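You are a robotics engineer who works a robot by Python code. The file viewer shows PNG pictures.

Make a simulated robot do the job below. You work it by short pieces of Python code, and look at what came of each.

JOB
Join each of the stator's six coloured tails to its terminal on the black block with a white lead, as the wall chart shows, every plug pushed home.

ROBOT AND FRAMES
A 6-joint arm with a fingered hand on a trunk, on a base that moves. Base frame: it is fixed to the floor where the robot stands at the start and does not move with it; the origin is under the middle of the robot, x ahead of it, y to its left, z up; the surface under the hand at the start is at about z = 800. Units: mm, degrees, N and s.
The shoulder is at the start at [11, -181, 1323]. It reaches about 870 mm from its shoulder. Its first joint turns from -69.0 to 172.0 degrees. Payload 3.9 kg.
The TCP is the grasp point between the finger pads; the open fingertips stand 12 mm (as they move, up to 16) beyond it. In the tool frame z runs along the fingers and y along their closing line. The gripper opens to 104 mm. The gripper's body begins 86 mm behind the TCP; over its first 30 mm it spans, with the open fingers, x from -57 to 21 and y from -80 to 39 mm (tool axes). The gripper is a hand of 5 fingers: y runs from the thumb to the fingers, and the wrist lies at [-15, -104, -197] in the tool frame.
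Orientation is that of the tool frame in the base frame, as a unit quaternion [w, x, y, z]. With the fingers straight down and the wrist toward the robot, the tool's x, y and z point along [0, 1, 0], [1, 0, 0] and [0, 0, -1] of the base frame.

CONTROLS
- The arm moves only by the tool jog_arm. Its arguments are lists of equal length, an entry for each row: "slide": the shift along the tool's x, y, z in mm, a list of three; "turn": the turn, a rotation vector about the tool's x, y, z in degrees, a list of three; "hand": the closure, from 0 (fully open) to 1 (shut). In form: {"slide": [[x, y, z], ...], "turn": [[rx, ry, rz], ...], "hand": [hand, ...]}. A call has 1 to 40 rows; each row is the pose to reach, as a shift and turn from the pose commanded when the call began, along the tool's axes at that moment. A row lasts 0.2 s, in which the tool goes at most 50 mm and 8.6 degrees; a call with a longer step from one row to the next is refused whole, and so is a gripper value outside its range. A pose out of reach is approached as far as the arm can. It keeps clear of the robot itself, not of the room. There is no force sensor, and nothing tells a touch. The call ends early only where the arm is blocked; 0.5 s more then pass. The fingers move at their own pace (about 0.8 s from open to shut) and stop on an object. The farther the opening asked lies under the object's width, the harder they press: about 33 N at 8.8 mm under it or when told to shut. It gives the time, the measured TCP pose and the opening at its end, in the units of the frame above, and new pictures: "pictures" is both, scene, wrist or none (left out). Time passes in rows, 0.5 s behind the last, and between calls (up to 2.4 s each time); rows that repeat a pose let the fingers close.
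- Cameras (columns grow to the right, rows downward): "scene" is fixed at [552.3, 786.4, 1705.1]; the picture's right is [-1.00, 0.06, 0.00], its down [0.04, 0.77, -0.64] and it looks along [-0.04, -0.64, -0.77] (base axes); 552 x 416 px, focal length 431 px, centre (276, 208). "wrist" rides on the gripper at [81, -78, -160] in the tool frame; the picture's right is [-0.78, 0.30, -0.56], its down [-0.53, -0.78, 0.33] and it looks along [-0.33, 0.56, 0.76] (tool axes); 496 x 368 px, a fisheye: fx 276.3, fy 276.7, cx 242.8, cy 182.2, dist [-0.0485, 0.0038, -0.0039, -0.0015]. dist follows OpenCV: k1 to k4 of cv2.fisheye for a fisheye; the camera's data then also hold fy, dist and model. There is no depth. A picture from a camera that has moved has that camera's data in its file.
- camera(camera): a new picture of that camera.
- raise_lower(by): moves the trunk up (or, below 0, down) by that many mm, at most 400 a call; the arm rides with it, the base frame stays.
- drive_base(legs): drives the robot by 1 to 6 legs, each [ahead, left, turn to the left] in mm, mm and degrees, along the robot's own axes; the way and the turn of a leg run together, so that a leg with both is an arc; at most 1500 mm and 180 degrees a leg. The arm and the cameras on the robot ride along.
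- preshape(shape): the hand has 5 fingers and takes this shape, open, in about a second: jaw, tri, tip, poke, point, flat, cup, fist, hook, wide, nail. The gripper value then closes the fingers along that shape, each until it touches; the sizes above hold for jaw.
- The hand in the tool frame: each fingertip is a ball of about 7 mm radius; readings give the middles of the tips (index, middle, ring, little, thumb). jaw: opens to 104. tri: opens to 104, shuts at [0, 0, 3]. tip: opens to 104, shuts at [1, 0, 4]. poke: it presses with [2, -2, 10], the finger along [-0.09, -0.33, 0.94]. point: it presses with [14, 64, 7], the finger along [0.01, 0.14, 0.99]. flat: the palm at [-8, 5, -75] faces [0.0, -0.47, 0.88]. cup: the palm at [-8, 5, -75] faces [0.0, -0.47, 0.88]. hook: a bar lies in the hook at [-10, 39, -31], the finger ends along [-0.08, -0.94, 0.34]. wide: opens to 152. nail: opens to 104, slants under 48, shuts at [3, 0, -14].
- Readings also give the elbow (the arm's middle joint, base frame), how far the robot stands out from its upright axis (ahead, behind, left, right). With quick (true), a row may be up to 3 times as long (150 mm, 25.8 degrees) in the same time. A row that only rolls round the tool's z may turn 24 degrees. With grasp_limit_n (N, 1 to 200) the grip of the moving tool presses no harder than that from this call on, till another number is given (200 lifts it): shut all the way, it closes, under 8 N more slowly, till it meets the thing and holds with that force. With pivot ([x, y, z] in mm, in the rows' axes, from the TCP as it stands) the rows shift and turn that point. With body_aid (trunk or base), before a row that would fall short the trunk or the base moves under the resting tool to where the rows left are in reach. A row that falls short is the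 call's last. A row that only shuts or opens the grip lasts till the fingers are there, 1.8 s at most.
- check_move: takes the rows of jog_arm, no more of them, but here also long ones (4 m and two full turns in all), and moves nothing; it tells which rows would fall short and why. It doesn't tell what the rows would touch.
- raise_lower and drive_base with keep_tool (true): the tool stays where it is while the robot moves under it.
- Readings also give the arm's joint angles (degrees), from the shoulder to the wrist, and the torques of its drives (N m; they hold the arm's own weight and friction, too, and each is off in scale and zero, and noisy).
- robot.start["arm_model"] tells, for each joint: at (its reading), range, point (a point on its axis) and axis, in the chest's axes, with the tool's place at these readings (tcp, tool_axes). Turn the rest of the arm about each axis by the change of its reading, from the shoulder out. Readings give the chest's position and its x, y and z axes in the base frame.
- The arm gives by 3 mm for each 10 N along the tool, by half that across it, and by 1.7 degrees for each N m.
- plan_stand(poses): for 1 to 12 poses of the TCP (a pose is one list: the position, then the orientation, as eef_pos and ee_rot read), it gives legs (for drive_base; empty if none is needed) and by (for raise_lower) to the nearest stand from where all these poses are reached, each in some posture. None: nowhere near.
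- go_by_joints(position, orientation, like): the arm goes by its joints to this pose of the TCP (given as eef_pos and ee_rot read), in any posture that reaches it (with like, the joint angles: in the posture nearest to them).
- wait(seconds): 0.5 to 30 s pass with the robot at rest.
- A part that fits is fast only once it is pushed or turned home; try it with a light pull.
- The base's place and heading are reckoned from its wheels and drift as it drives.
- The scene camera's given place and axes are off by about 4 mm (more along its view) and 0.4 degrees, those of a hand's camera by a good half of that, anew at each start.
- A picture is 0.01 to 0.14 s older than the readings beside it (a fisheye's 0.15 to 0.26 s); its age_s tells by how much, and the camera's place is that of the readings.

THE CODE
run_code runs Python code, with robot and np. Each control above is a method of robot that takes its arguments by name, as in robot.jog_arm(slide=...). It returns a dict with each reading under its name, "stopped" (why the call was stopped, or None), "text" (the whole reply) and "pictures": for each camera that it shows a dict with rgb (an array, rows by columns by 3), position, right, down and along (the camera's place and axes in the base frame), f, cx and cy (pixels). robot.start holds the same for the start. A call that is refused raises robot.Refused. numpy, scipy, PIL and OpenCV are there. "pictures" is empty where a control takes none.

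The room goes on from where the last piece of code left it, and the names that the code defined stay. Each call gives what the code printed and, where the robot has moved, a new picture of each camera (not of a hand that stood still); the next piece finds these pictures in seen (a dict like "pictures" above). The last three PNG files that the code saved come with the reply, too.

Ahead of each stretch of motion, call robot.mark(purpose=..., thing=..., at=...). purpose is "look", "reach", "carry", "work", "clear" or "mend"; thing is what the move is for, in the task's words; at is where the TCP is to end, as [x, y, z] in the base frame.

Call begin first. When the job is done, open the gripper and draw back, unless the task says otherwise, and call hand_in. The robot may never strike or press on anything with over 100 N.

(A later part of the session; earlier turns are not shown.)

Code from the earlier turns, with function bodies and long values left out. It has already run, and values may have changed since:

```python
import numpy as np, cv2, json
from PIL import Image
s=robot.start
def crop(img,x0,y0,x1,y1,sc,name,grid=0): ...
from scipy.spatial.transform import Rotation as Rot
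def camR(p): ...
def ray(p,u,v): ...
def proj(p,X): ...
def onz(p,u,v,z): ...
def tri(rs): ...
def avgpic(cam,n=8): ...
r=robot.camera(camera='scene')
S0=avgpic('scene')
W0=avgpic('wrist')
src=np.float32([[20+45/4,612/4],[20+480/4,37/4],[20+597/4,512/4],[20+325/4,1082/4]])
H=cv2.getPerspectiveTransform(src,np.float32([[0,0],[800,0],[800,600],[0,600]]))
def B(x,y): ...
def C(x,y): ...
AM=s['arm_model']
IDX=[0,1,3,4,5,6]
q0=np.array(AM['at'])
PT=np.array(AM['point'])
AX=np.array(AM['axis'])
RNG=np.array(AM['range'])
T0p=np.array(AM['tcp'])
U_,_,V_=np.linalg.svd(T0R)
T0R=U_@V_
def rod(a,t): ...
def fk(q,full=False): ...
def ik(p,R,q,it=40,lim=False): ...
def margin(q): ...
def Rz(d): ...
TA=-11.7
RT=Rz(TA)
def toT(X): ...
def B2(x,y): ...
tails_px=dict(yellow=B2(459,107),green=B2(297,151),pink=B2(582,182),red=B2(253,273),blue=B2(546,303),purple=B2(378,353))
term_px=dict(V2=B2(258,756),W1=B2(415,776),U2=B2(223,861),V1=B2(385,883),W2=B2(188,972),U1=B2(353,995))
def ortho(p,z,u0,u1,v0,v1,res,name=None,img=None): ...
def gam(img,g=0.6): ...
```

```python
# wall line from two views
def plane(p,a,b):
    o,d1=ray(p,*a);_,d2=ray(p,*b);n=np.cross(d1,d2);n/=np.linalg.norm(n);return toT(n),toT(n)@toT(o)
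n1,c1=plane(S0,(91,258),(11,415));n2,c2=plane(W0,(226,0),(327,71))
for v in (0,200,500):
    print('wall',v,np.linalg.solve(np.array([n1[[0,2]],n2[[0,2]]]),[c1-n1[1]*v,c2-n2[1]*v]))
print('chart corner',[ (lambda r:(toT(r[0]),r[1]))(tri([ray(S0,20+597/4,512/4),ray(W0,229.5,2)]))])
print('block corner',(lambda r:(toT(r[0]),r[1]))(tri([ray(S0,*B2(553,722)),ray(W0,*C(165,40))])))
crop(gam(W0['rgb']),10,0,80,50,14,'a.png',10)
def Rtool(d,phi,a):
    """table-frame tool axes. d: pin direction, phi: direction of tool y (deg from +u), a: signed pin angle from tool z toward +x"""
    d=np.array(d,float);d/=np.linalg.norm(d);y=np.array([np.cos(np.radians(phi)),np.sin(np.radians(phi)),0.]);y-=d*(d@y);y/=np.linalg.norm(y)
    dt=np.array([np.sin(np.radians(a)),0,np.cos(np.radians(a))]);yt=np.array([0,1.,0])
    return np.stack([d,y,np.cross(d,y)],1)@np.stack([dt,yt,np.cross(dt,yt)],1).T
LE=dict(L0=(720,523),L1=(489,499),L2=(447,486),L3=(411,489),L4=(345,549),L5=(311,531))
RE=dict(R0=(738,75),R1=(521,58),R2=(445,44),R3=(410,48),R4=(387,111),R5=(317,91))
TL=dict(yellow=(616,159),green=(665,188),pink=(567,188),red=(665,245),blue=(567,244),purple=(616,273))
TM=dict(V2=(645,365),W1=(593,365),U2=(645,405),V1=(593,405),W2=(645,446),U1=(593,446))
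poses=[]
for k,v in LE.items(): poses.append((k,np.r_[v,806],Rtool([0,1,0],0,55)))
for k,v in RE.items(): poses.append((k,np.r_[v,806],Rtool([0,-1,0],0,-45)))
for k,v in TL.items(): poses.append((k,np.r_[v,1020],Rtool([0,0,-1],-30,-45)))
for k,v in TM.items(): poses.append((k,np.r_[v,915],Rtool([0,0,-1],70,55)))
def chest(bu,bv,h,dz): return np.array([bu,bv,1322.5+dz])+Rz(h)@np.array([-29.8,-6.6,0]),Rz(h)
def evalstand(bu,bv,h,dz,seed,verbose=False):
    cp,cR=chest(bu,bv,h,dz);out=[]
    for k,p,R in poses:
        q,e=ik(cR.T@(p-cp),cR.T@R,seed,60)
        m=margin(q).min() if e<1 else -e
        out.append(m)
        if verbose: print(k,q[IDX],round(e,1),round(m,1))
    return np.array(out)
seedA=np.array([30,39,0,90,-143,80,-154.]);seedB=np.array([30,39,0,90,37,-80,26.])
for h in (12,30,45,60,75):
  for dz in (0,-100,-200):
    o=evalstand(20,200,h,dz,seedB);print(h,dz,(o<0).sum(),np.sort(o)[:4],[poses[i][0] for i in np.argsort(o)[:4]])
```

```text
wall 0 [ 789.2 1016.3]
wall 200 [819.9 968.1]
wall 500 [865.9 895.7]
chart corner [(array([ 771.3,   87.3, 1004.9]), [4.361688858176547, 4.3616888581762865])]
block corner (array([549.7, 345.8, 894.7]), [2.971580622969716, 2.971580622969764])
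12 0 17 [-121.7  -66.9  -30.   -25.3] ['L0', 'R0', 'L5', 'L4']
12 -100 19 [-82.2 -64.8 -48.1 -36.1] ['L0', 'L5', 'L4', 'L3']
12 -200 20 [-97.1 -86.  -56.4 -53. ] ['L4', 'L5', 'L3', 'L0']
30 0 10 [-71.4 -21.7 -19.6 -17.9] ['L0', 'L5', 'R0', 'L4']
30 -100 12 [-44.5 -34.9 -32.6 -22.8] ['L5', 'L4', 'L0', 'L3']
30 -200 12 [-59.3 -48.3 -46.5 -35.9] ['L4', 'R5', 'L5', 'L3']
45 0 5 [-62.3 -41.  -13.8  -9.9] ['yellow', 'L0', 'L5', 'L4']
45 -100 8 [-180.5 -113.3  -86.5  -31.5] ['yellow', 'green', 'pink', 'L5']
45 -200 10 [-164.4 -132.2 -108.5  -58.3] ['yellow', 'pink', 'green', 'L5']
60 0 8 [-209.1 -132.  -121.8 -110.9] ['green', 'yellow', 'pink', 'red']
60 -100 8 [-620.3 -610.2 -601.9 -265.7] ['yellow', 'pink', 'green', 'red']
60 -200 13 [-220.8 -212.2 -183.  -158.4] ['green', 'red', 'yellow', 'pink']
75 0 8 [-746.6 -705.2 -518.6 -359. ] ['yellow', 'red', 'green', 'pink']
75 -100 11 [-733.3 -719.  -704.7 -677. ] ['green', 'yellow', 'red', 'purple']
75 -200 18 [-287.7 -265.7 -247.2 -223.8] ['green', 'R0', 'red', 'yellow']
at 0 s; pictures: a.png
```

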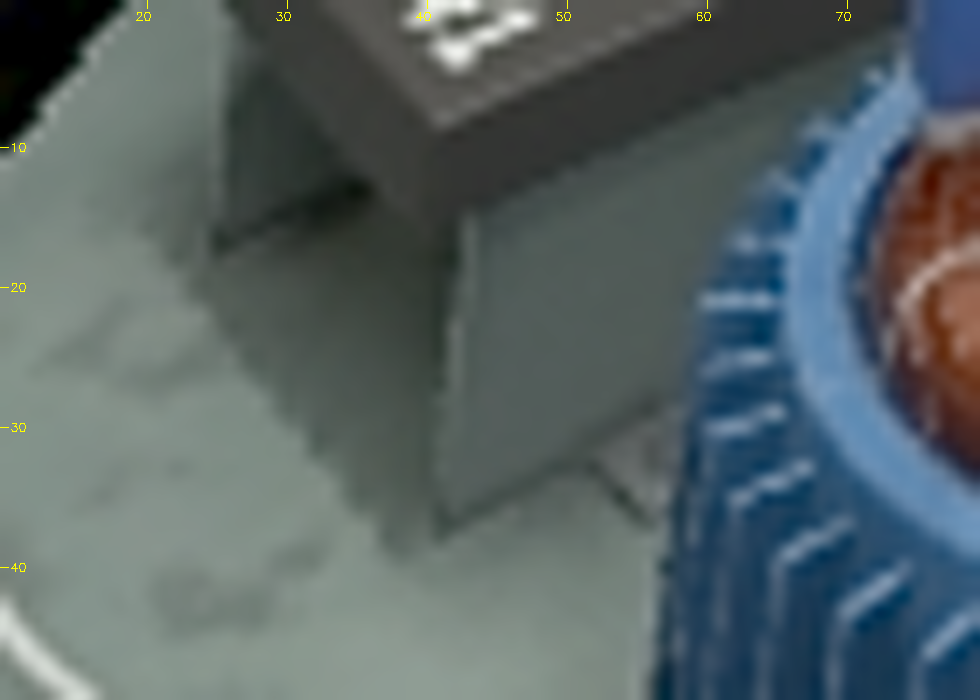

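```python
evalstand(20,200,30,0,seedB,True)
print(ik(T0p,T0R,seedB))
def tq(R): 
    q=Rot.from_matrix(R).as_quat();return [float(q[3]),float(q[0]),float(q[1]),float(q[2])]
def qR(q): return Rot.from_quat([q[1],q[2],q[3],q[0]]).as_matrix()
for sel in (range(0,12),range(12,24),range(0,24,2)):
    try:
        print(robot.plan_stand(poses=[list(map(float,RT@poses[i][1]))+tq(RT@poses[i][2]) for i in sel])['text'])
    except Exception as e: print(e)
```

```text
L0 [  54.4   -4.4   -4.5 -101.3   -0.9  147. ] 71.4 -71.4
L1 [ 12.9 -25.5  63.1 -31.6 -29.6  57.6] 0.0 -2.5
L2 [  4.6 -29.6  72.1 -32.4 -29.9  52.5] 0.0 -6.6
L3 [ -0.7 -34.   75.2 -36.6 -27.9  51.6] 0.0 -11.0
L4 [ -3.6 -40.9  64.5 -67.9 -20.4  78. ] 0.0 -17.9
L5 [-12.1 -44.7  70.6 -69.9 -16.7  74.1] 0.0 -21.7
R0 [ 56.9   8.8 -15.8 -74.5 -43.2  65.4] 19.6 -19.6
R1 [ -0.8  -1.2  79.7 -58.3 -70.1  31.1] 0.0 21.8
R2 [-13.4  -5.6  91.5 -62.9 -69.4  31.6] 0.0 17.4
R3 [-18.2  -9.5  94.8 -67.1 -68.   32.6] 0.0 13.5
R4 [-16.6 -19.6  90.5 -78.3 -67.1  35.4] 0.0 3.4
R5 [-29.5 -25.1  97.4 -85.5 -61.2  40.1] 0.0 -2.1
yellow [ -1.3  21.7 119.6  -1.1 -66.2  87. ] 0.0 24.4
green [  9.6  16.4 108.4  -2.1 -65.2  81.1] 0.0 35.6
pink [ -3.6   8.1 126.1  -9.9 -69.7  79.3] 0.0 17.9
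red [ 15.3   4.8 103.4 -11.  -65.4  76.5] 0.0 27.8
blue [  2.7  -7.  120.8 -19.3 -68.7  70.3] 0.0 16.0
purple [ 11.4  -5.6 109.5 -19.4 -66.6  72.8] 0.0 17.4
V2 [ 18.6 -16.1  73.9 -35.  -32.4 -44.7] 0.0 6.9
W1 [ 10.6 -22.3  83.1 -38.3 -32.9 -48.6] 0.0 0.7
U2 [ 22.8 -18.5  65.  -44.5 -29.9 -35.7] 0.0 4.5
V1 [ 14.5 -24.4  74.7 -47.7 -30.8 -39.7] 0.0 -1.4
W2 [ 27.9 -20.   54.2 -55.8 -27.8 -23.3] 0.0 3.0
U1 [ 19.2 -25.8  65.  -58.3 -29.2 -28. ] 0.0 -2.8
(array([  15.4,  -10.6,    0. ,  137.9,  -11. , -115.3,   -8.7]), np.float64(0.0033526420111331507))
legs: None
by: None
legs: [[0.0, 75.0, 0.0], [0.0, 0.0, 30.0]]
by: -200.0
legs: None
by: None
at 0 s; pictures: scene, wrist
```

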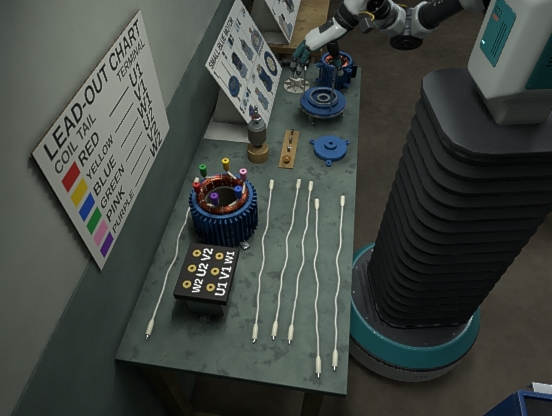

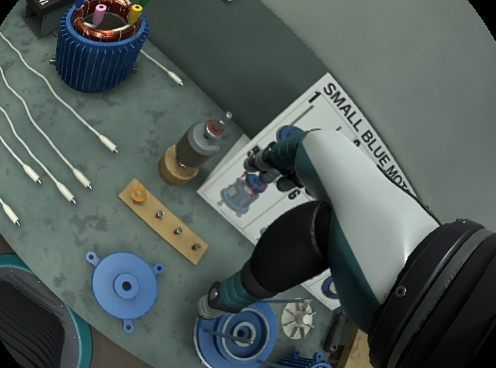

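```python
import time
def ikbest(p,R,seeds):
    best=(-1e3,None)
    for sd in seeds:
        q,e=ik(p,R,sd,30)
        q[[4,6]]=(q[[4,6]]+180)%360-180
        m=margin(q).min() if e<1 else -100-e
        if q[5]>0 and e<1: m-=0
        if m>best[0]:best=(m,q)
        if m>10:break
    return best
seedsB=[np.array([10,10,0,80,-20,-50,40.]),np.array([10,50,0,110,20,-70,90.]),np.array([30,20,0,60,-20,-40,-20.])]
def evalstand(bu,bv,h,dz,ps,seeds=seedsB,verbose=False):
    cp,cR=chest(bu,bv,h,dz);out=[]
    for k,p,R in ps:
        m,q=ikbest(cR.T@(p-cp),cR.T@R,seeds);out.append(m)
        if verbose: print(k,q[IDX],round(m,1))
    return np.array(out)
t=time.time()
sub=[p for p in poses if p[0] in('L0','R0','L1','L4','L5','R1','R3','R5','yellow','green','pink','purple','U1','W2','W1')]
for bu,bv in ((0,200),(50,200)):
 for h in (40,50,60,70,80):
  for dz in (0,-100,-200):
    o=evalstand(bu,bv,h,dz,sub);print(bu,bv,h,dz,(o<0).sum(),np.sort(o)[:5],[sub[i][0] for i in np.argsort(o)[:5]])
print(time.time()-t)
for ks in (['L0'],['R0'],['L0','R0'],['L0','R0','green','U2']):
    r=robot.plan_stand(poses=[list(map(float,RT@p))+tq(RT@R) for k,p,R in poses if k in ks]);print(ks,r['legs'],r['by'])
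```

```text
0 200 40 0 4 [-157.9 -106.8  -14.5  -10.6    4.8] ['L0', 'R0', 'L5', 'L4', 'R5']
0 200 40 -100 6 [-183.4 -110.2 -109.6  -31.1  -23.5] ['yellow', 'pink', 'L0', 'L5', 'L4']
0 200 40 -200 6 [-171.2 -146.6  -54.2  -37.8  -20.9] ['yellow', 'pink', 'L5', 'L4', 'R5']
0 200 50 0 6 [-201.3 -155.1 -148.7 -131.2   -8.5] ['yellow', 'green', 'pink', 'L0', 'L5']
0 200 50 -100 5 [-302.  -246.6 -225.9  -22.8  -15.5] ['yellow', 'pink', 'green', 'L5', 'L4']
0 200 50 -200 7 [-302.  -266.  -261.1 -106.6  -40.2] ['yellow', 'pink', 'green', 'purple', 'L5']
0 200 60 0 6 [-309.9 -253.7 -218.8 -148.3 -105.5] ['green', 'yellow', 'pink', 'purple', 'L0']
0 200 60 -100 6 [-518.8 -376.4 -288.4 -258.7  -14.1] ['green', 'yellow', 'pink', 'purple', 'L5']
0 200 60 -200 8 [-341.7 -293.6 -284.  -230.6 -144.8] ['yellow', 'green', 'pink', 'purple', 'R1']
0 200 70 0 4 [-351.1 -330.9 -271.5 -235.     4.8] ['yellow', 'green', 'pink', 'purple', 'L5']
0 200 70 -100 6 [-501.9 -326.6 -265.9 -239.8 -123.7] ['green', 'yellow', 'purple', 'pink', 'R1']
0 200 70 -200 11 [-474.  -456.3 -254.  -240.6 -238.5] ['yellow', 'green', 'R0', 'pink', 'purple']
0 200 80 0 4 [-344.8 -297.9 -239.1 -230.2   11.1] ['green', 'yellow', 'purple', 'pink', 'R3']
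0 200 80 -100 8 [-345.6 -321.2 -299.8 -257.  -191.1] ['green', 'pink', 'yellow', 'purple', 'R0']
0 200 80 -200 12 [-367.9 -363.8 -360.8 -337.2 -311. ] ['yellow', 'green', 'purple', 'R0', 'pink']
50 200 40 0 4 [-123.4  -19.2  -15.7   -2.     1.2] ['L0', 'L5', 'L4', 'R5', 'L1']
50 200 40 -100 7 [-195.3 -101.1  -43.4  -33.3  -17.3] ['yellow', 'pink', 'L5', 'L4', 'R5']
50 200 40 -200 9 [-208.1 -138.5 -134.9 -112.9 -110.6] ['yellow', 'pink', 'L5', 'green', 'R5']
50 200 50 0 5 [-205.6 -166.7 -129.3  -14.1  -10.3] ['yellow', 'green', 'pink', 'L5', 'L4']
50 200 50 -100 6 [-363.6 -323.6 -219.   -34.1  -25.3] ['yellow', 'green', 'pink', 'L5', 'L4']
50 200 50 -200 9 [-271.1 -214.3 -174.4  -80.   -44.3] ['yellow', 'pink', 'green', 'L5', 'L4']
50 200 60 0 6 [-267.2 -242.7 -171.9 -127.2   -8.6] ['green', 'yellow', 'pink', 'purple', 'L5']
50 200 60 -100 7 [-415.6 -270.9 -263.3 -205.   -25.4] ['yellow', 'green', 'pink', 'purple', 'L5']
50 200 60 -200 10 [-296.4 -275.9 -249.1 -200.4 -126.9] ['green', 'yellow', 'pink', 'purple', 'R1']
50 200 70 0 5 [-300.9 -231.4 -197.2 -190.8   -2.7] ['green', 'yellow', 'purple', 'pink', 'L5']
50 200 70 -100 8 [-297.6 -261.7 -237.6 -226.2 -110.9] ['yellow', 'green', 'pink', 'purple', 'R0']
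50 200 70 -200 10 [-373.1 -329.5 -266.  -253.3 -233.5] ['green', 'yellow', 'purple', 'pink', 'R0']
50 200 80 0 4 [-309.7 -259.8 -203.2 -191.     3.6] ['green', 'yellow', 'pink', 'purple', 'L5']
50 200 80 -100 9 [-284.5 -267.5 -259.  -233.9 -222.7] ['green', 'yellow', 'pink', 'purple', 'R0']
50 200 80 -200 13 [-344.2 -342.5 -267.6 -238.4 -216. ] ['yellow', 'green', 'R0', 'purple', 'pink']
9.354849100112915
['L0'] [[75.0, 225.0, 0.0], [0.0, 0.0, 15.0]] -300.0
['R0'] [[150.0, 150.0, 0.0]] -200.0
['L0', 'R0'] [[75.0, 225.0, 0.0], [0.0, 0.0, 15.0]] -300.0
['L0', 'R0', 'green', 'U2'] [[75.0, 75.0, 0.0], [0.0, 0.0, 30.0]] -300.0
at 0 s; pictures: scene, wrist
```

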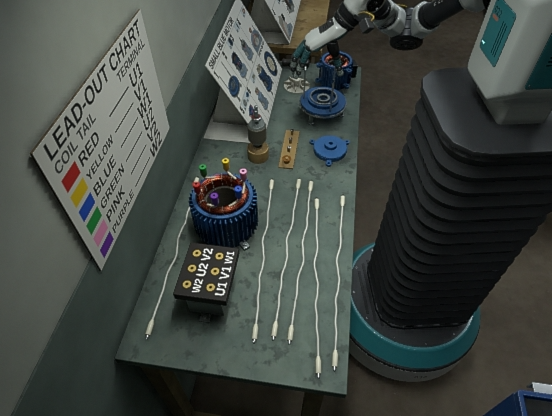

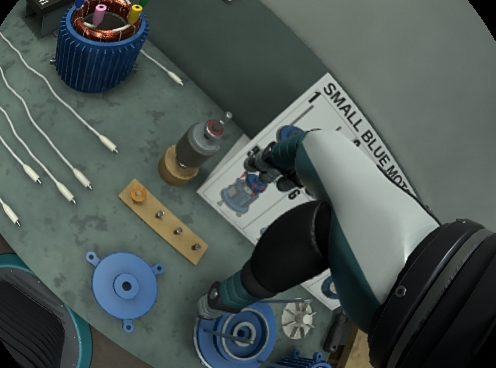

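```python
def mkposes(phT,phM,aR=-45,aL=55):
    ps=[]
    for k,v in dict(L1=(489,499),L3=(411,489),Ld=(430,420),Le=(480,380)).items(): ps.append((k,np.r_[v,806],Rtool([0,1,0],0 if k[1] in'13' else 25,aL)))
    for k in ('R1','R3','R4','R5'): ps.append((k,np.r_[RE[k],806],Rtool([0,-1,0],0,aR)))
    for k in ('yellow','green','pink','purple','red'): ps.append((k,np.r_[TL[k],1030],Rtool([0,0,-1],phT,aR)))
    for k in ('U1','W2','W1','V2'): ps.append((k,np.r_[TM[k],925],Rtool([0,0,-1],phM,aL)))
    return ps
ps=mkposes(-65,80)
res=[]
for bu in (-60,0,50):
 for bv in (140,210):
  for h in (30,40,50,60):
   for dz in (20,-50):
    o=evalstand(bu,bv,h,dz,ps);res.append((o.min(),bu,bv,h,dz,np.sort(o)[:4],[ps[i][0] for i in np.argsort(o)[:4]]))
res.sort(key=lambda r:-r[0])
for r in res[:14]:print(r[1:])
evalstand(*res[0][1:5],ps,verbose=True)
```

```text
(-60, 210, 50, 20, array([14.7, 20. , 20.9, 22. ]), ['L3', 'R5', 'pink', 'L1'])
(-60, 140, 60, 20, array([13.4, 18.2, 18.5, 19. ]), ['pink', 'yellow', 'R5', 'L3'])
(-60, 140, 50, 20, array([11.2, 13. , 16.8, 18.1]), ['L3', 'R5', 'Ld', 'L1'])
(-60, 210, 50, -50, array([ 9.5, 12.5, 16.3, 18.1]), ['pink', 'L3', 'yellow', 'purple'])
(0, 140, 60, 20, array([ 9.1, 11.2, 11.9, 12. ]), ['R5', 'pink', 'yellow', 'L3'])
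(-60, 140, 50, -50, array([ 8.2, 10.3, 13.9, 15.1]), ['L3', 'R5', 'pink', 'Ld'])
(0, 210, 50, 20, array([ 7.5, 11.3, 14.9, 16.1]), ['L3', 'R5', 'Ld', 'L1'])
(-60, 210, 40, 20, array([ 6.9, 13.8, 14. , 14.6]), ['L3', 'L1', 'Ld', 'R5'])
(0, 140, 50, 20, array([ 4.8,  4.8,  9.8, 12.6]), ['R5', 'L3', 'Ld', 'L1'])
(-60, 140, 40, 20, array([ 4.2,  7.4,  8.9, 11.4]), ['L3', 'R5', 'Ld', 'L1'])
(-60, 210, 40, -50, array([ 3.3, 11.8, 11.9, 12. ]), ['L3', 'R5', 'Ld', 'L1'])
(0, 210, 50, -50, array([3. , 6.2, 7.2, 9. ]), ['L3', 'pink', 'R5', 'yellow'])
(50, 140, 60, 20, array([ 1. ,  5.9,  9.6, 10.9]), ['R5', 'L3', 'yellow', 'Ld'])
(50, 210, 50, 20, array([ 1. ,  3.9,  7.7, 10.4]), ['L3', 'R5', 'Ld', 'L1'])
L1 [ 13.4  -1.   65.  -19.9 -31.5  74.5] 22.0
L3 [  2.6  -8.3  77.7 -28.1 -33.7  75.7] 14.7
Ld [ -4.5  -0.5  86.6 -17.2 -34.9  71.7] 22.5
Le [ -4.    9.   85.3  -7.  -34.   70.8] 32.0
R1 [ -7.3  21.8  76.3 -34.5 -77.2  46.5] 37.8
R3 [-22.3  13.7  93.  -42.5 -82.3  49.2] 32.7
R4 [-16.3   3.7  90.4 -52.1 -83.6  46. ] 26.7
R5 [-26.4  -3.   97.3 -59.2 -81.5  48.4] 20.0
yellow [ -9.3  42.8 110.2 -12.8 -89.5 141.7] 25.5
green [  4.4  36.   97.2 -16.9 -84.5 132.7] 30.5
pink [ -7.2  30.2 115.4 -24.2 -94.1 133.9] 20.9
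purple [ 12.8  17.1  96.2 -34.7 -87.8 124.5] 27.2
red [ 14.3  25.1  90.3 -26.8 -84.  126.7] 31.0
U1 [ 16.4   3.8  76.7 -22.8 -34.3 -36.9] 26.8
W2 [ 23.5   8.1  65.8 -18.1 -30.  -38. ] 31.1
W1 [  5.3  12.8  89.6 -13.6 -36.3 -37.1] 35.8
V2 [ 12.1  16.7  79.9  -7.7 -32.8 -39.7] 39.7
at 0 s; pictures: none, as the robot has not moved
```

```python
LOG=[]
def rd(r):
    global CUR
    CUR=r
    print('t',r['time'],'T',toT(r['eef_pos']),'gap',r['finger_gap'],'q',np.array(r['joint angles'])[IDX],'stop',r['stopped'])
    return r
# base-frame goal of the base
g=RT@np.array([-15,180,0.]);turn=52-11.7-0.2
print(g,turn)
robot.mark(purpose='reach',thing='first white lead',at=[float(v) for v in RT@np.array([521,58,806.])])
r=rd(robot.preshape(shape='tip'));print(r['fingertips'])
Wt=avgpic('wrist',4);St=avgpic('scene',4)
crop(gam(Wt['rgb'],.7),150,100,400,368,4,'a.png',20)
crop(gam(St['rgb'],.7),270,0,400,100,8,'b.png',20)
```

```text
[ 21.8 179.3   0. ] 40.099999999999994
t 0.9 T [ 421.4 -126.3 1065.3] gap 103.3 q [  14.7   39.4  132.5 -143.3  101.6 -154. ] stop None
[[0.4, 58.4, 2.9], [-9.1, -4.0, -41.3], [-24.6, -8.4, -50.3], [-36.4, -9.4, -55.8], [0.7, -58.8, 2.1]]
at 1 s; pictures: scene, wrist, a.png, b.png
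```

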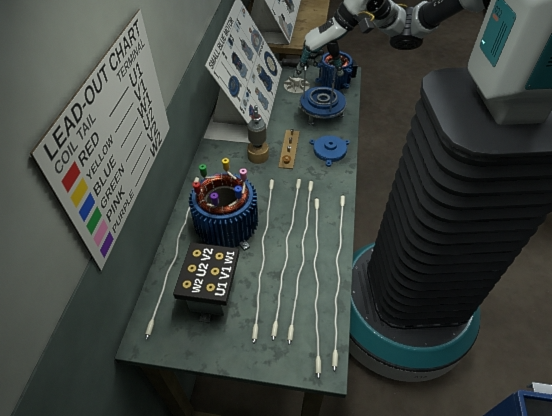

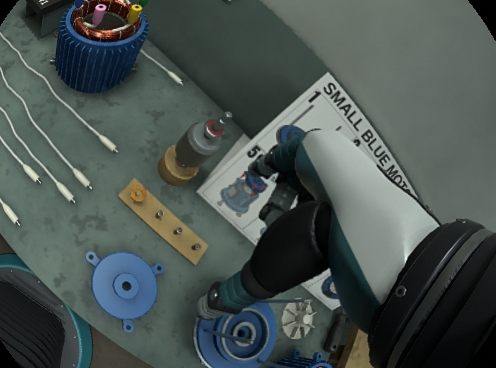

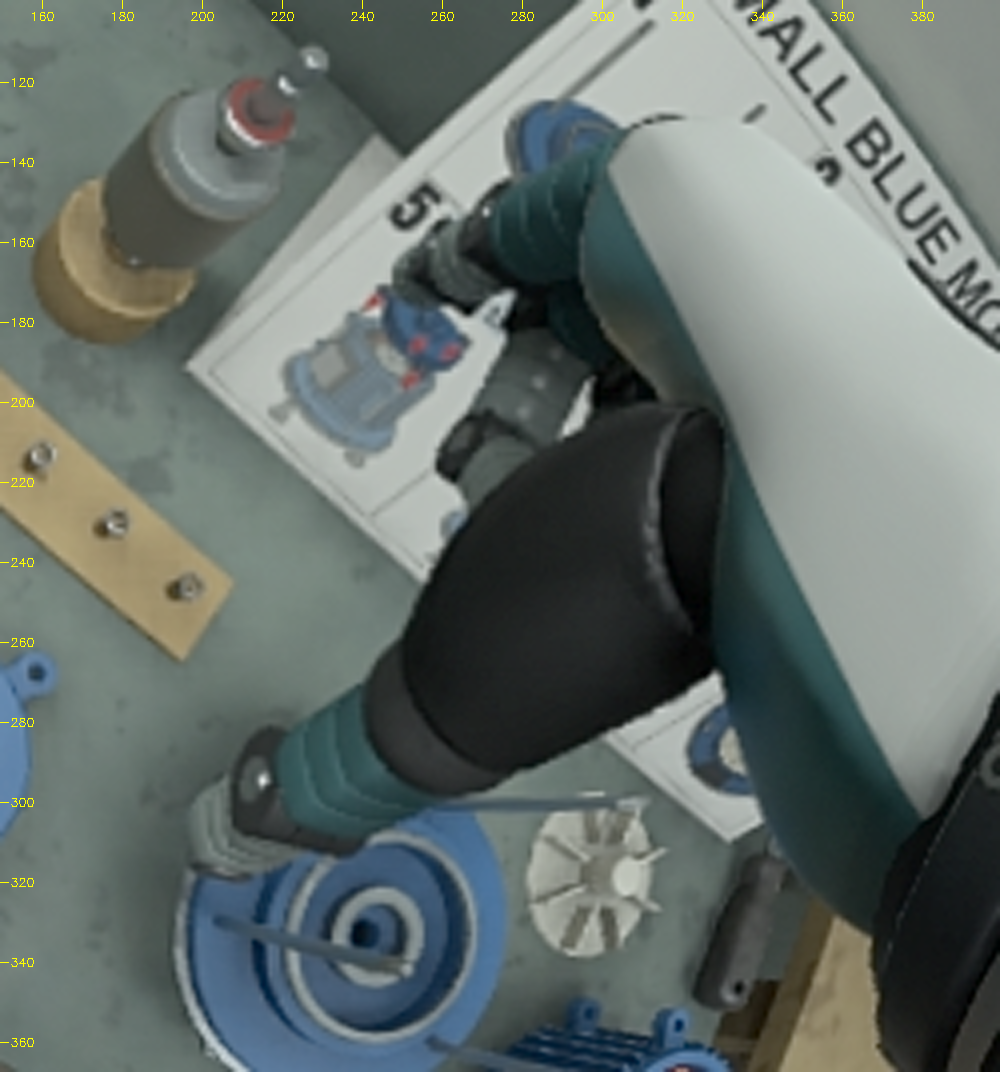

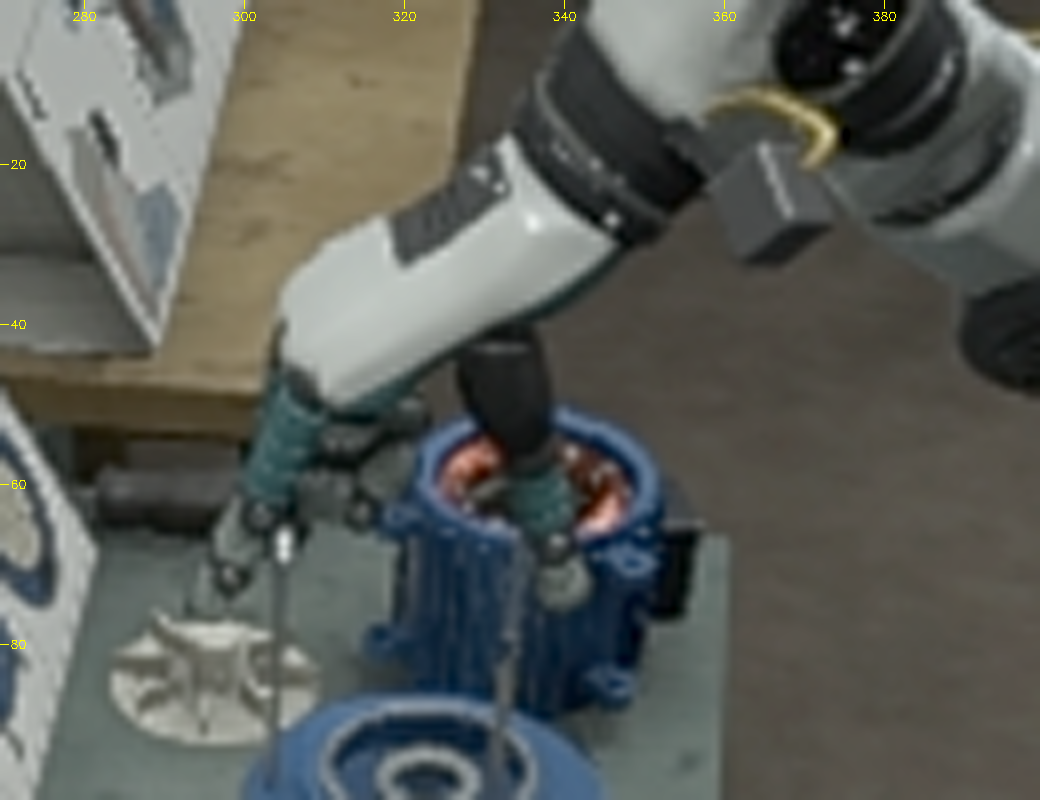

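```python
r=rd(robot.drive_base(legs=[[83,161,40]]));print(r['text'])
S1=avgpic('scene',6);W1=avgpic('wrist',6)
crop(gam(W1['rgb'],.8),0,0,496,368,2.6,'a.png',20)
```

```text
t 3.6 T [ 390.1  350.1 1066.7] gap 103.9 q [  14.9   39.2  132.6 -143.3  101.9 -154.1] stop None
time: 3.6
eef_pos: [453.0, 263.7, 1066.7]
ee_rot: [-0.001, 0.421, 0.907, 0.0]
finger_gap: 103.9
shape: tip
fingertips: [[0.5, 57.8, 2.1], [-9.1, -4.0, -46.1], [-24.8, -6.6, -54.9], [-36.0, -8.4, -61.4], [0.3, -59.4, 2.1]]
joint angles: [14.9, 39.2, 0.0, 132.6, -143.3, 101.9, -154.1]
joint torques: [9.32, 7.91, 0.83, 3.91, 0.33, -0.89, 0.02]
elbow: [352.5, -58.9, 1082.4]
trunk travel left (down, up): [-425.0, 32.0]
robot x, y, heading: [25.6, 172.1, 40.3]
stands out: [455.0, 306.0, 295.0, 470.0]
chest position: [3.3, 151.7, 1321.1]
chest axes: [[0.7647, 0.6443, -0.004], [-0.6443, 0.7647, 0.0025], [0.0046, 0.0007, 1.0]]
at 4 s; pictures: scene, wrist, a.png
```

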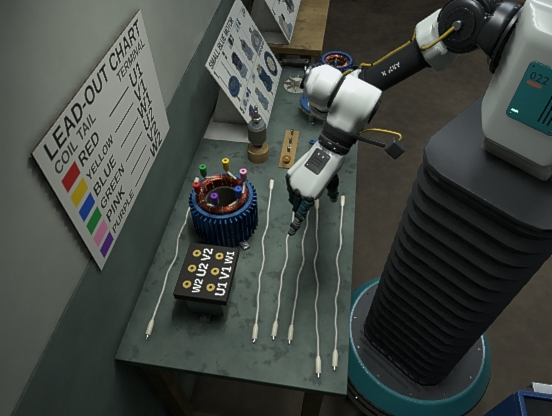

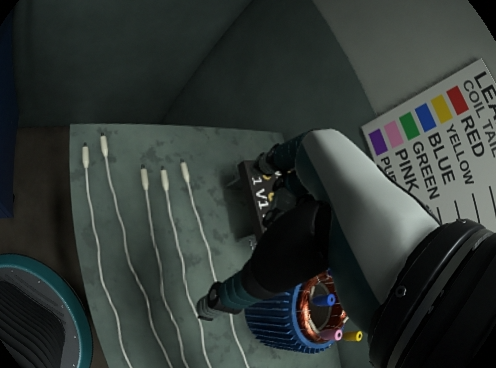

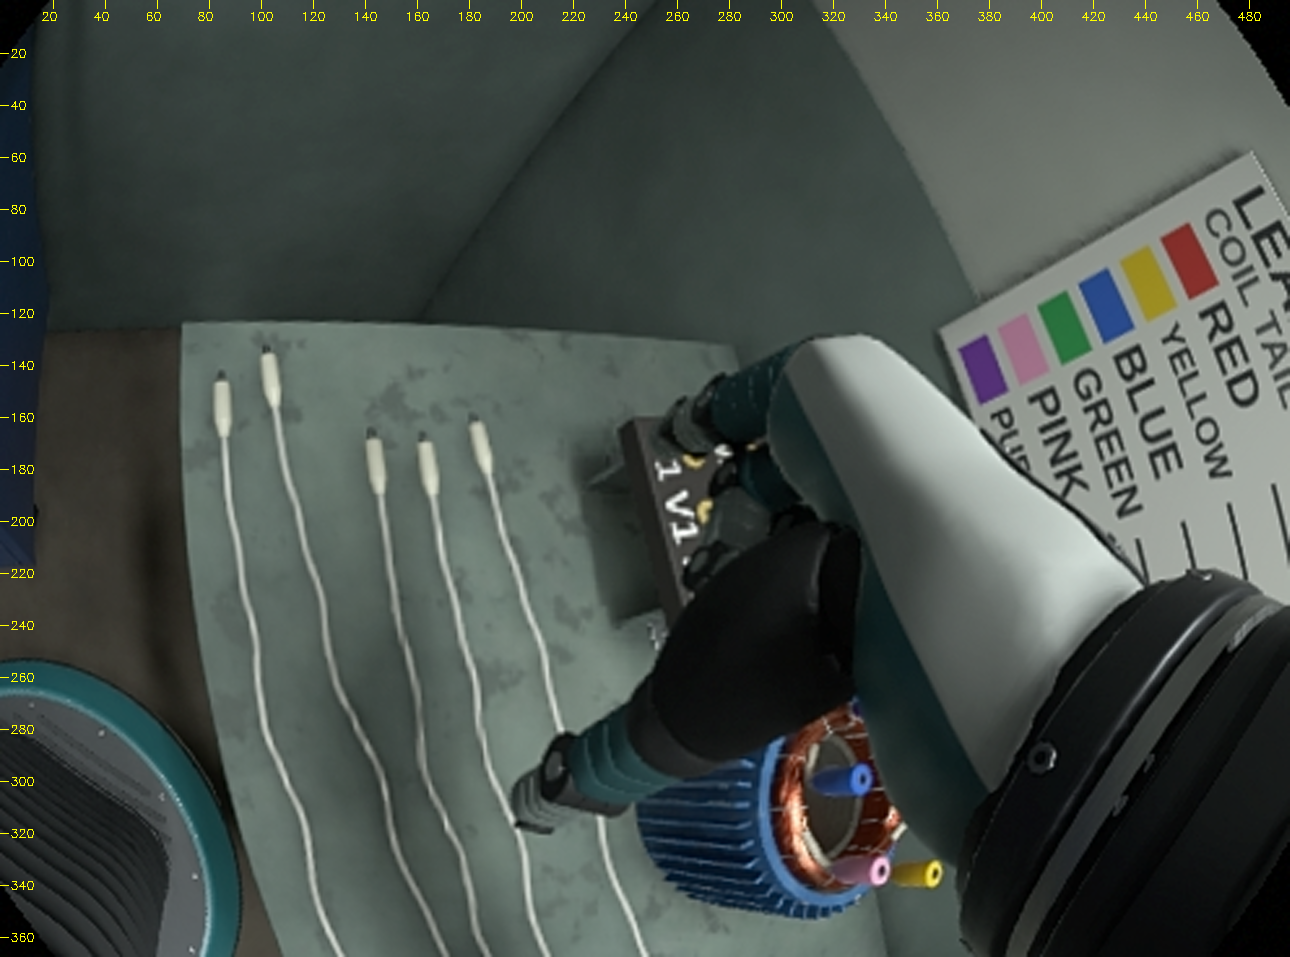

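```python
def chestof(r): return np.array(r['chest position']),np.array(r['chest axes']).T
def poseT(r=None):
    r=r or CUR; return toT(r['eef_pos']),RT.T@qR(r['ee_rot'])
def ikT(p,R,seed,r=None):
    cp,cR=chestof(r or CUR); return ik(cR.T@(RT@p-cp),cR.T@RT@R,seed,60)
def fkT(q,r=None):
    cp,cR=chestof(r or CUR);p,R,pts,_=fk(q,True);return toT(cR@p+cp),RT.T@cR@R,toT(pts@cR.T+cp)
print(fkT(np.array(CUR['joint angles']))[0],poseT()[0])
Rg=Rtool([0,1,0],0,55)
qa=np.array(CUR['joint angles'])
for tgt in ([460,480,1040],[460,480,960]):
  qb,e=ikT(np.array(tgt,float),Rg,seedsB[0]);print(qb,e)
  for t in np.linspace(0,1,11):
    p,R,pts=fkT(qa+(qb-qa)*t);print(round(t,1),p,'cam',p+R@[81,-78,-160],'wr',pts[4],'el',pts[2])
```

```text
[ 387.  352. 1067.] [ 390.1  350.1 1066.7]
[ 16.  -15.5   0.  113.4 -24.3 -79.3  54.8] 0.016856681562973
0.0 [ 387.  352. 1067.] cam [ 275.1  340.9 1227. ] wr [ 334.2  260.8 1264.3] el [ 359.    15.1 1081.7]
0.1 [ 322.2  432.8 1119.9] cam [ 275.4  351.4 1291.5] wr [ 330.8  264.1 1266.5] el [ 342.2   34.9 1063.7]
0.2 [ 275.1  476.7 1213.9] cam [ 307.4  336.  1345.9] wr [ 330.6  267.  1268.5] el [ 323.9   55.4 1048.2]
0.3 [ 271.3  478.4 1321.3] cam [ 363.9  311.  1362.1] wr [ 333.4  269.9 1268.9] el [ 304.    76.2 1035.2]
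0.4 [ 318.3  448.5 1405.2] cam [ 419.3  298.1 1331.6] wr [ 338.5  273.8 1267. ] el [ 282.7   97.2 1025. ]
0.5 [ 401.3  408.4 1435.7] cam [ 446.3  310.2 1272.7] wr [ 345.2  279.3 1261.8] el [ 260.3  118.2 1017.5]
0.6 [ 489.6  380.  1403.4] cam [ 435.4  343.8 1219. ] wr [ 352.2  287.4 1253.2] el [ 237.   139.  1012.9]
0.7 [ 551.7  376.7 1321.1] cam [ 401.9  384.  1195.7] wr [ 358.   298.5 1241.2] el [ 212.9  159.4 1011.2]
0.8 [ 567.7  399.1 1216. ] cam [ 373.3  416.4 1203.4] wr [ 361.4  313.3 1226.4] el [ 188.3  179.2 1012.3]
0.9 [ 533.9  438.1 1115.8] cam [ 368.1  437.7 1219.5] wr [ 360.9  332.  1209.9] el [ 163.4  198.2 1016.4]
1.0 [ 460.   479.9 1040. ] cam [ 382.   454.5 1217.5] wr [ 355.5  354.6 1192.9] el [ 138.3  216.2 1023.4]
[  8.8 -13.3   0.  105.7 -23.2 -65.5  60. ] 0.0003974684686705679
0.0 [ 387.  352. 1067.] cam [ 275.1  340.9 1227. ] wr [ 334.2  260.8 1264.3] el [ 359.    15.1 1081.7]
0.1 [ 323.8  427.2 1108.2] cam [ 280.4  353.7 1284.2] wr [ 334.1  264.7 1261.6] el [ 341.    31.6 1063.2]
0.2 [ 279.8  472.9 1187.7] cam [ 317.5  344.3 1330.1] wr [ 336.8  268.4 1258.1] el [ 321.2   48.3 1046.8]
0.3 [ 278.4  484.9 1281.2] cam [ 377.   325.7 1337.7] wr [ 342.2  272.4 1252.6] el [ 299.8   65.2 1032.8]
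0.4 [ 325.5  470.1 1354.6] cam [ 431.8  315.8 1298.8] wr [ 349.4  277.3 1243.9] el [ 277.1   82.1 1021.3]
0.5 [ 406.1  443.8 1379.5] cam [ 454.9  325.6 1231.6] wr [ 357.3  283.6 1231.2] el [ 253.2   98.9 1012.3]
0.6 [ 490.8  422.1 1345.3] cam [ 438.6  353.8 1169.6] wr [ 364.5  292.  1214.2] el [ 228.3  115.6 1006. ]
0.7 [ 549.9  415.7 1262.1] cam [ 400.5  389.1 1138.8] wr [ 369.5  303.  1193. ] el [ 202.8  132.  1002.4]
0.8 [ 564.8  427.  1154.1] cam [ 369.9  419.5 1139.9] wr [ 370.5  317.1 1168.2] el [ 176.9  148.1 1001.5]
0.9 [ 532.2  451.1 1047. ] cam [ 365.7  440.2 1149.1] wr [ 366.2  334.2 1141. ] el [ 150.8  163.7 1003.4]
1.0 [460. 480. 960.] cam [ 382.   454.5 1137.5] wr [ 355.5  354.6 1112.9] el [ 124.8  178.8 1008.1]
at 4 s; pictures: none, as the robot has not moved
```

```python
def Bf(p): return [float(v) for v in RT@np.asarray(p,float)]
robot.mark(purpose='reach',thing="first white lead's left plug",at=Bf([489,499,806]))
tgt=np.array([450,485,1000.]);qb,e=ikT(tgt,Rg,seedsB[0]);print(qb)
try:
    r=rd(robot.go_by_joints(position=Bf(tgt),orientation=tq(RT@Rg),like=[float(v) for v in qb]))
except robot.Refused as e: print('refused',e)
```

```text
[ 11.6 -17.    0.  110.  -25.7 -71.7  56.5]
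refused it found no way there; nothing moved
at 4 s; pictures: scene, wrist
```

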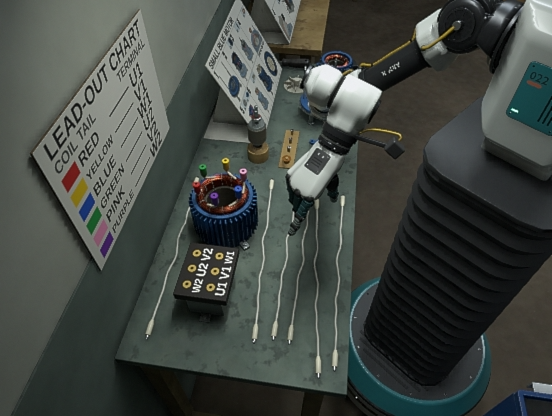

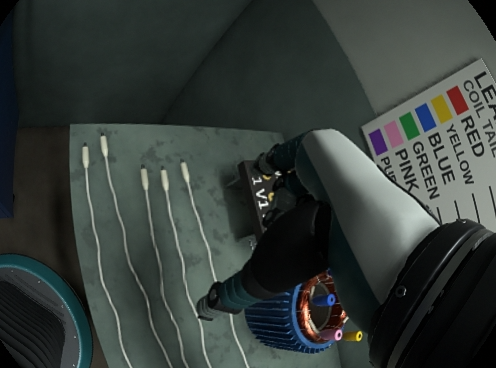

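```python
def pathinfo(qa,qb):
    P=[];low=1e9
    for t in np.linspace(0,1,13):
        p,R,pts=fkT(qa+(qb-qa)*t);P.append(p);low=min(low,p[2],(p+R@[81,-78,-160])[2],pts[4][2]-50)
    P=np.array(P);d=P[-1]-P[0];tt=np.clip((P-P[0])@d/(d@d),0,1)
    return np.linalg.norm(np.diff(P,axis=0),axis=1).sum(),np.linalg.norm(P-P[0]-tt[:,None]*d,axis=1).max(),low,P[:,0].max(),P[:,1].max(),P[:,2].min()
out=[]
for j1 in (-15,-5,5,15):
 for j2 in (0,10,20):
  for j4 in (105,115,125):
   for j5 in (-100,-70,-40):
    qm=np.array([j1,j2,0,j4,j5,-12,-20.])
    A=pathinfo(qa,qm);Bq=pathinfo(qm,qb)
    if min(A[2],Bq[2])>995 and max(A[1],Bq[1])<150: out.append((A[0]+Bq[0],qm,fkT(qm)[0],np.array(A),np.array(Bq)))
out.sort(key=lambda o:o[0])
for o in out[:8]:print(*o)
```

```text
at 4 s; pictures: none, as the robot has not moved
```

```python
out=[]
for j1 in (-10,0,10,20):
 for j2 in (0,10,20):
  for j4 in (105,115,125):
   for j5 in (-130,-100,-70,-40):
    qm=np.array([j1,j2,0,j4,j5,-12,-30.])
    A=pathinfo(qa,qm);Bq=pathinfo(qm,qb)
    if min(A[2],Bq[2])>990 and max(A[1],Bq[1])<185: out.append((A[0]+Bq[0],qm,fkT(qm)[0],np.array(A),np.array(Bq)))
out.sort(key=lambda o:o[0])
for o in out[:10]:print(*o)
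qm=qa+(qb-qa)*0.65;print(qm,pathinfo(qa,qm),pathinfo(qm,qb))
```

```text
743.8369617516116 [ -10.   20.    0.  105. -100.  -12.  -30.] [ 526.4  376.4 1116. ] [ 419.3  161.3 1006.8  526.4  487.9 1067. ] [324.5  81.4 998.3 575.2 485.  998.3]
760.2079810006045 [   0.    0.    0.  105. -130.  -12.  -30.] [ 464.1  453.5 1193.2] [ 378.6  127.3 1035.2  464.1  530.3 1067. ] [ 381.6  129.9 1000.   546.5  485.  1000. ]
772.3657319512611 [   0.   10.    0.  105. -130.  -12.  -30.] [ 481.2  440.1 1198.8] [ 362.6  127.1 1031.9  481.2  519.2 1067. ] [ 409.8  132.9 1000.   562.1  485.  1000. ]
778.4700624197477 [ -10.    0.    0.  115. -130.  -12.  -30.] [ 428.3  408.  1193.2] [ 381.6  143.  1035.2  428.3  509.2 1067. ] [ 396.9  134.7 1000.   533.1  485.  1000. ]
784.5758033648328 [ -10.   10.    0.  115. -130.  -12.  -30.] [ 435.1  403.6 1197.5] [ 354.8  135.3 1031.2  435.1  500.1 1067. ] [ 429.8  144.6 1000.   546.9  485.  1000. ]
788.6028707861879 [   0.   20.    0.  105. -130.  -12.  -30.] [ 497.3  427.4 1208. ] [ 348.9  122.7 1035.8  497.3  507.4 1067. ] [ 439.7  135.6 1000.   576.7  485.  1000. ]
793.4923964162367 [ -10.   20.    0.  115. -130.  -12.  -30.] [ 441.3  400.  1203.1] [ 329.5  125.1 1033.   441.3  490.3 1067. ] [ 464.   154.7 1000.   560.   485.  1000. ]
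799.0319733058157 [   0.   10.    0.  105. -100.  -12.  -30.] [ 526.5  412.4 1184.1] [ 470.4  181.8 1049.8  526.5  508.3 1067. ] [ 328.6   94.7 1000.   570.6  485.  1000. ]
818.0727488283112 [   0.   20.    0.  105. -100.  -12.  -30.] [ 543.9  398.8 1202.7] [ 452.6  169.5 1058.   543.9  499.  1067. ] [ 365.5  101.8 1000.   588.5  485.  1000. ]
818.1404072970663 [ -10.   20.    0.  115. -100.  -12.  -30.] [ 489.5  374.2 1197.4] [ 432.6  169.9 1055.1  489.5  482.2 1067. ] [ 385.5  118.5 1000.   566.1  485.  1000. ]
[ 12.8   2.6   0.  117.9 -66.9 -10.9 -17.2] (np.float64(658.3973450703322), np.float64(231.68706539628684), np.float64(1067.0471249562768), np.float64(520.8420332655803), np.float64(484.7458468467132), np.float64(1067.0471249562768)) (np.float64(393.7019099175318), np.float64(73.02127470770975), np.float64(999.9659155677749), np.float64(560.6330043004258), np.float64(484.95668540359674), np.float64(999.9659155677749))
at 4 s; pictures: none, as the robot has not moved
```

```python
qm=np.array([0,4,0,105,-126,-16,-30.]);pm,Rm,_=fkT(qm);print(pm,pathinfo(qa,qm),pathinfo(qm,qb))
try:
    r=rd(robot.go_by_joints(position=Bf(pm),orientation=tq(RT@Rm),like=[float(v) for v in qm]))
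    if r['stopped'] is None and r['joint angles'][5]<0:
        r=rd(robot.go_by_joints(position=Bf(tgt),orientation=tq(RT@Rg),like=[float(v) for v in qb]))
except robot.Refused as e: print('refused',e)
W2=avgpic('wrist',6);S2=avgpic('scene',6)
crop(gam(W2['rgb'],.8),0,0,496,368,2.6,'a.png',20)
```

```text
[ 480.7  430.6 1201.1] (np.float64(400.6056811355456), np.float64(144.57408439419405), np.float64(1035.766349757888), np.float64(480.6909233284305), np.float64(523.2898714269785), np.float64(1067.0471249562768)) (np.float64(381.6218880046734), np.float64(123.90121829268844), np.float64(999.9659155677749), np.float64(554.155703740998), np.float64(484.95668540359674), np.float64(999.9659155677749))
refused it found no way there; nothing moved
at 4 s; pictures: scene, wrist, a.png
```

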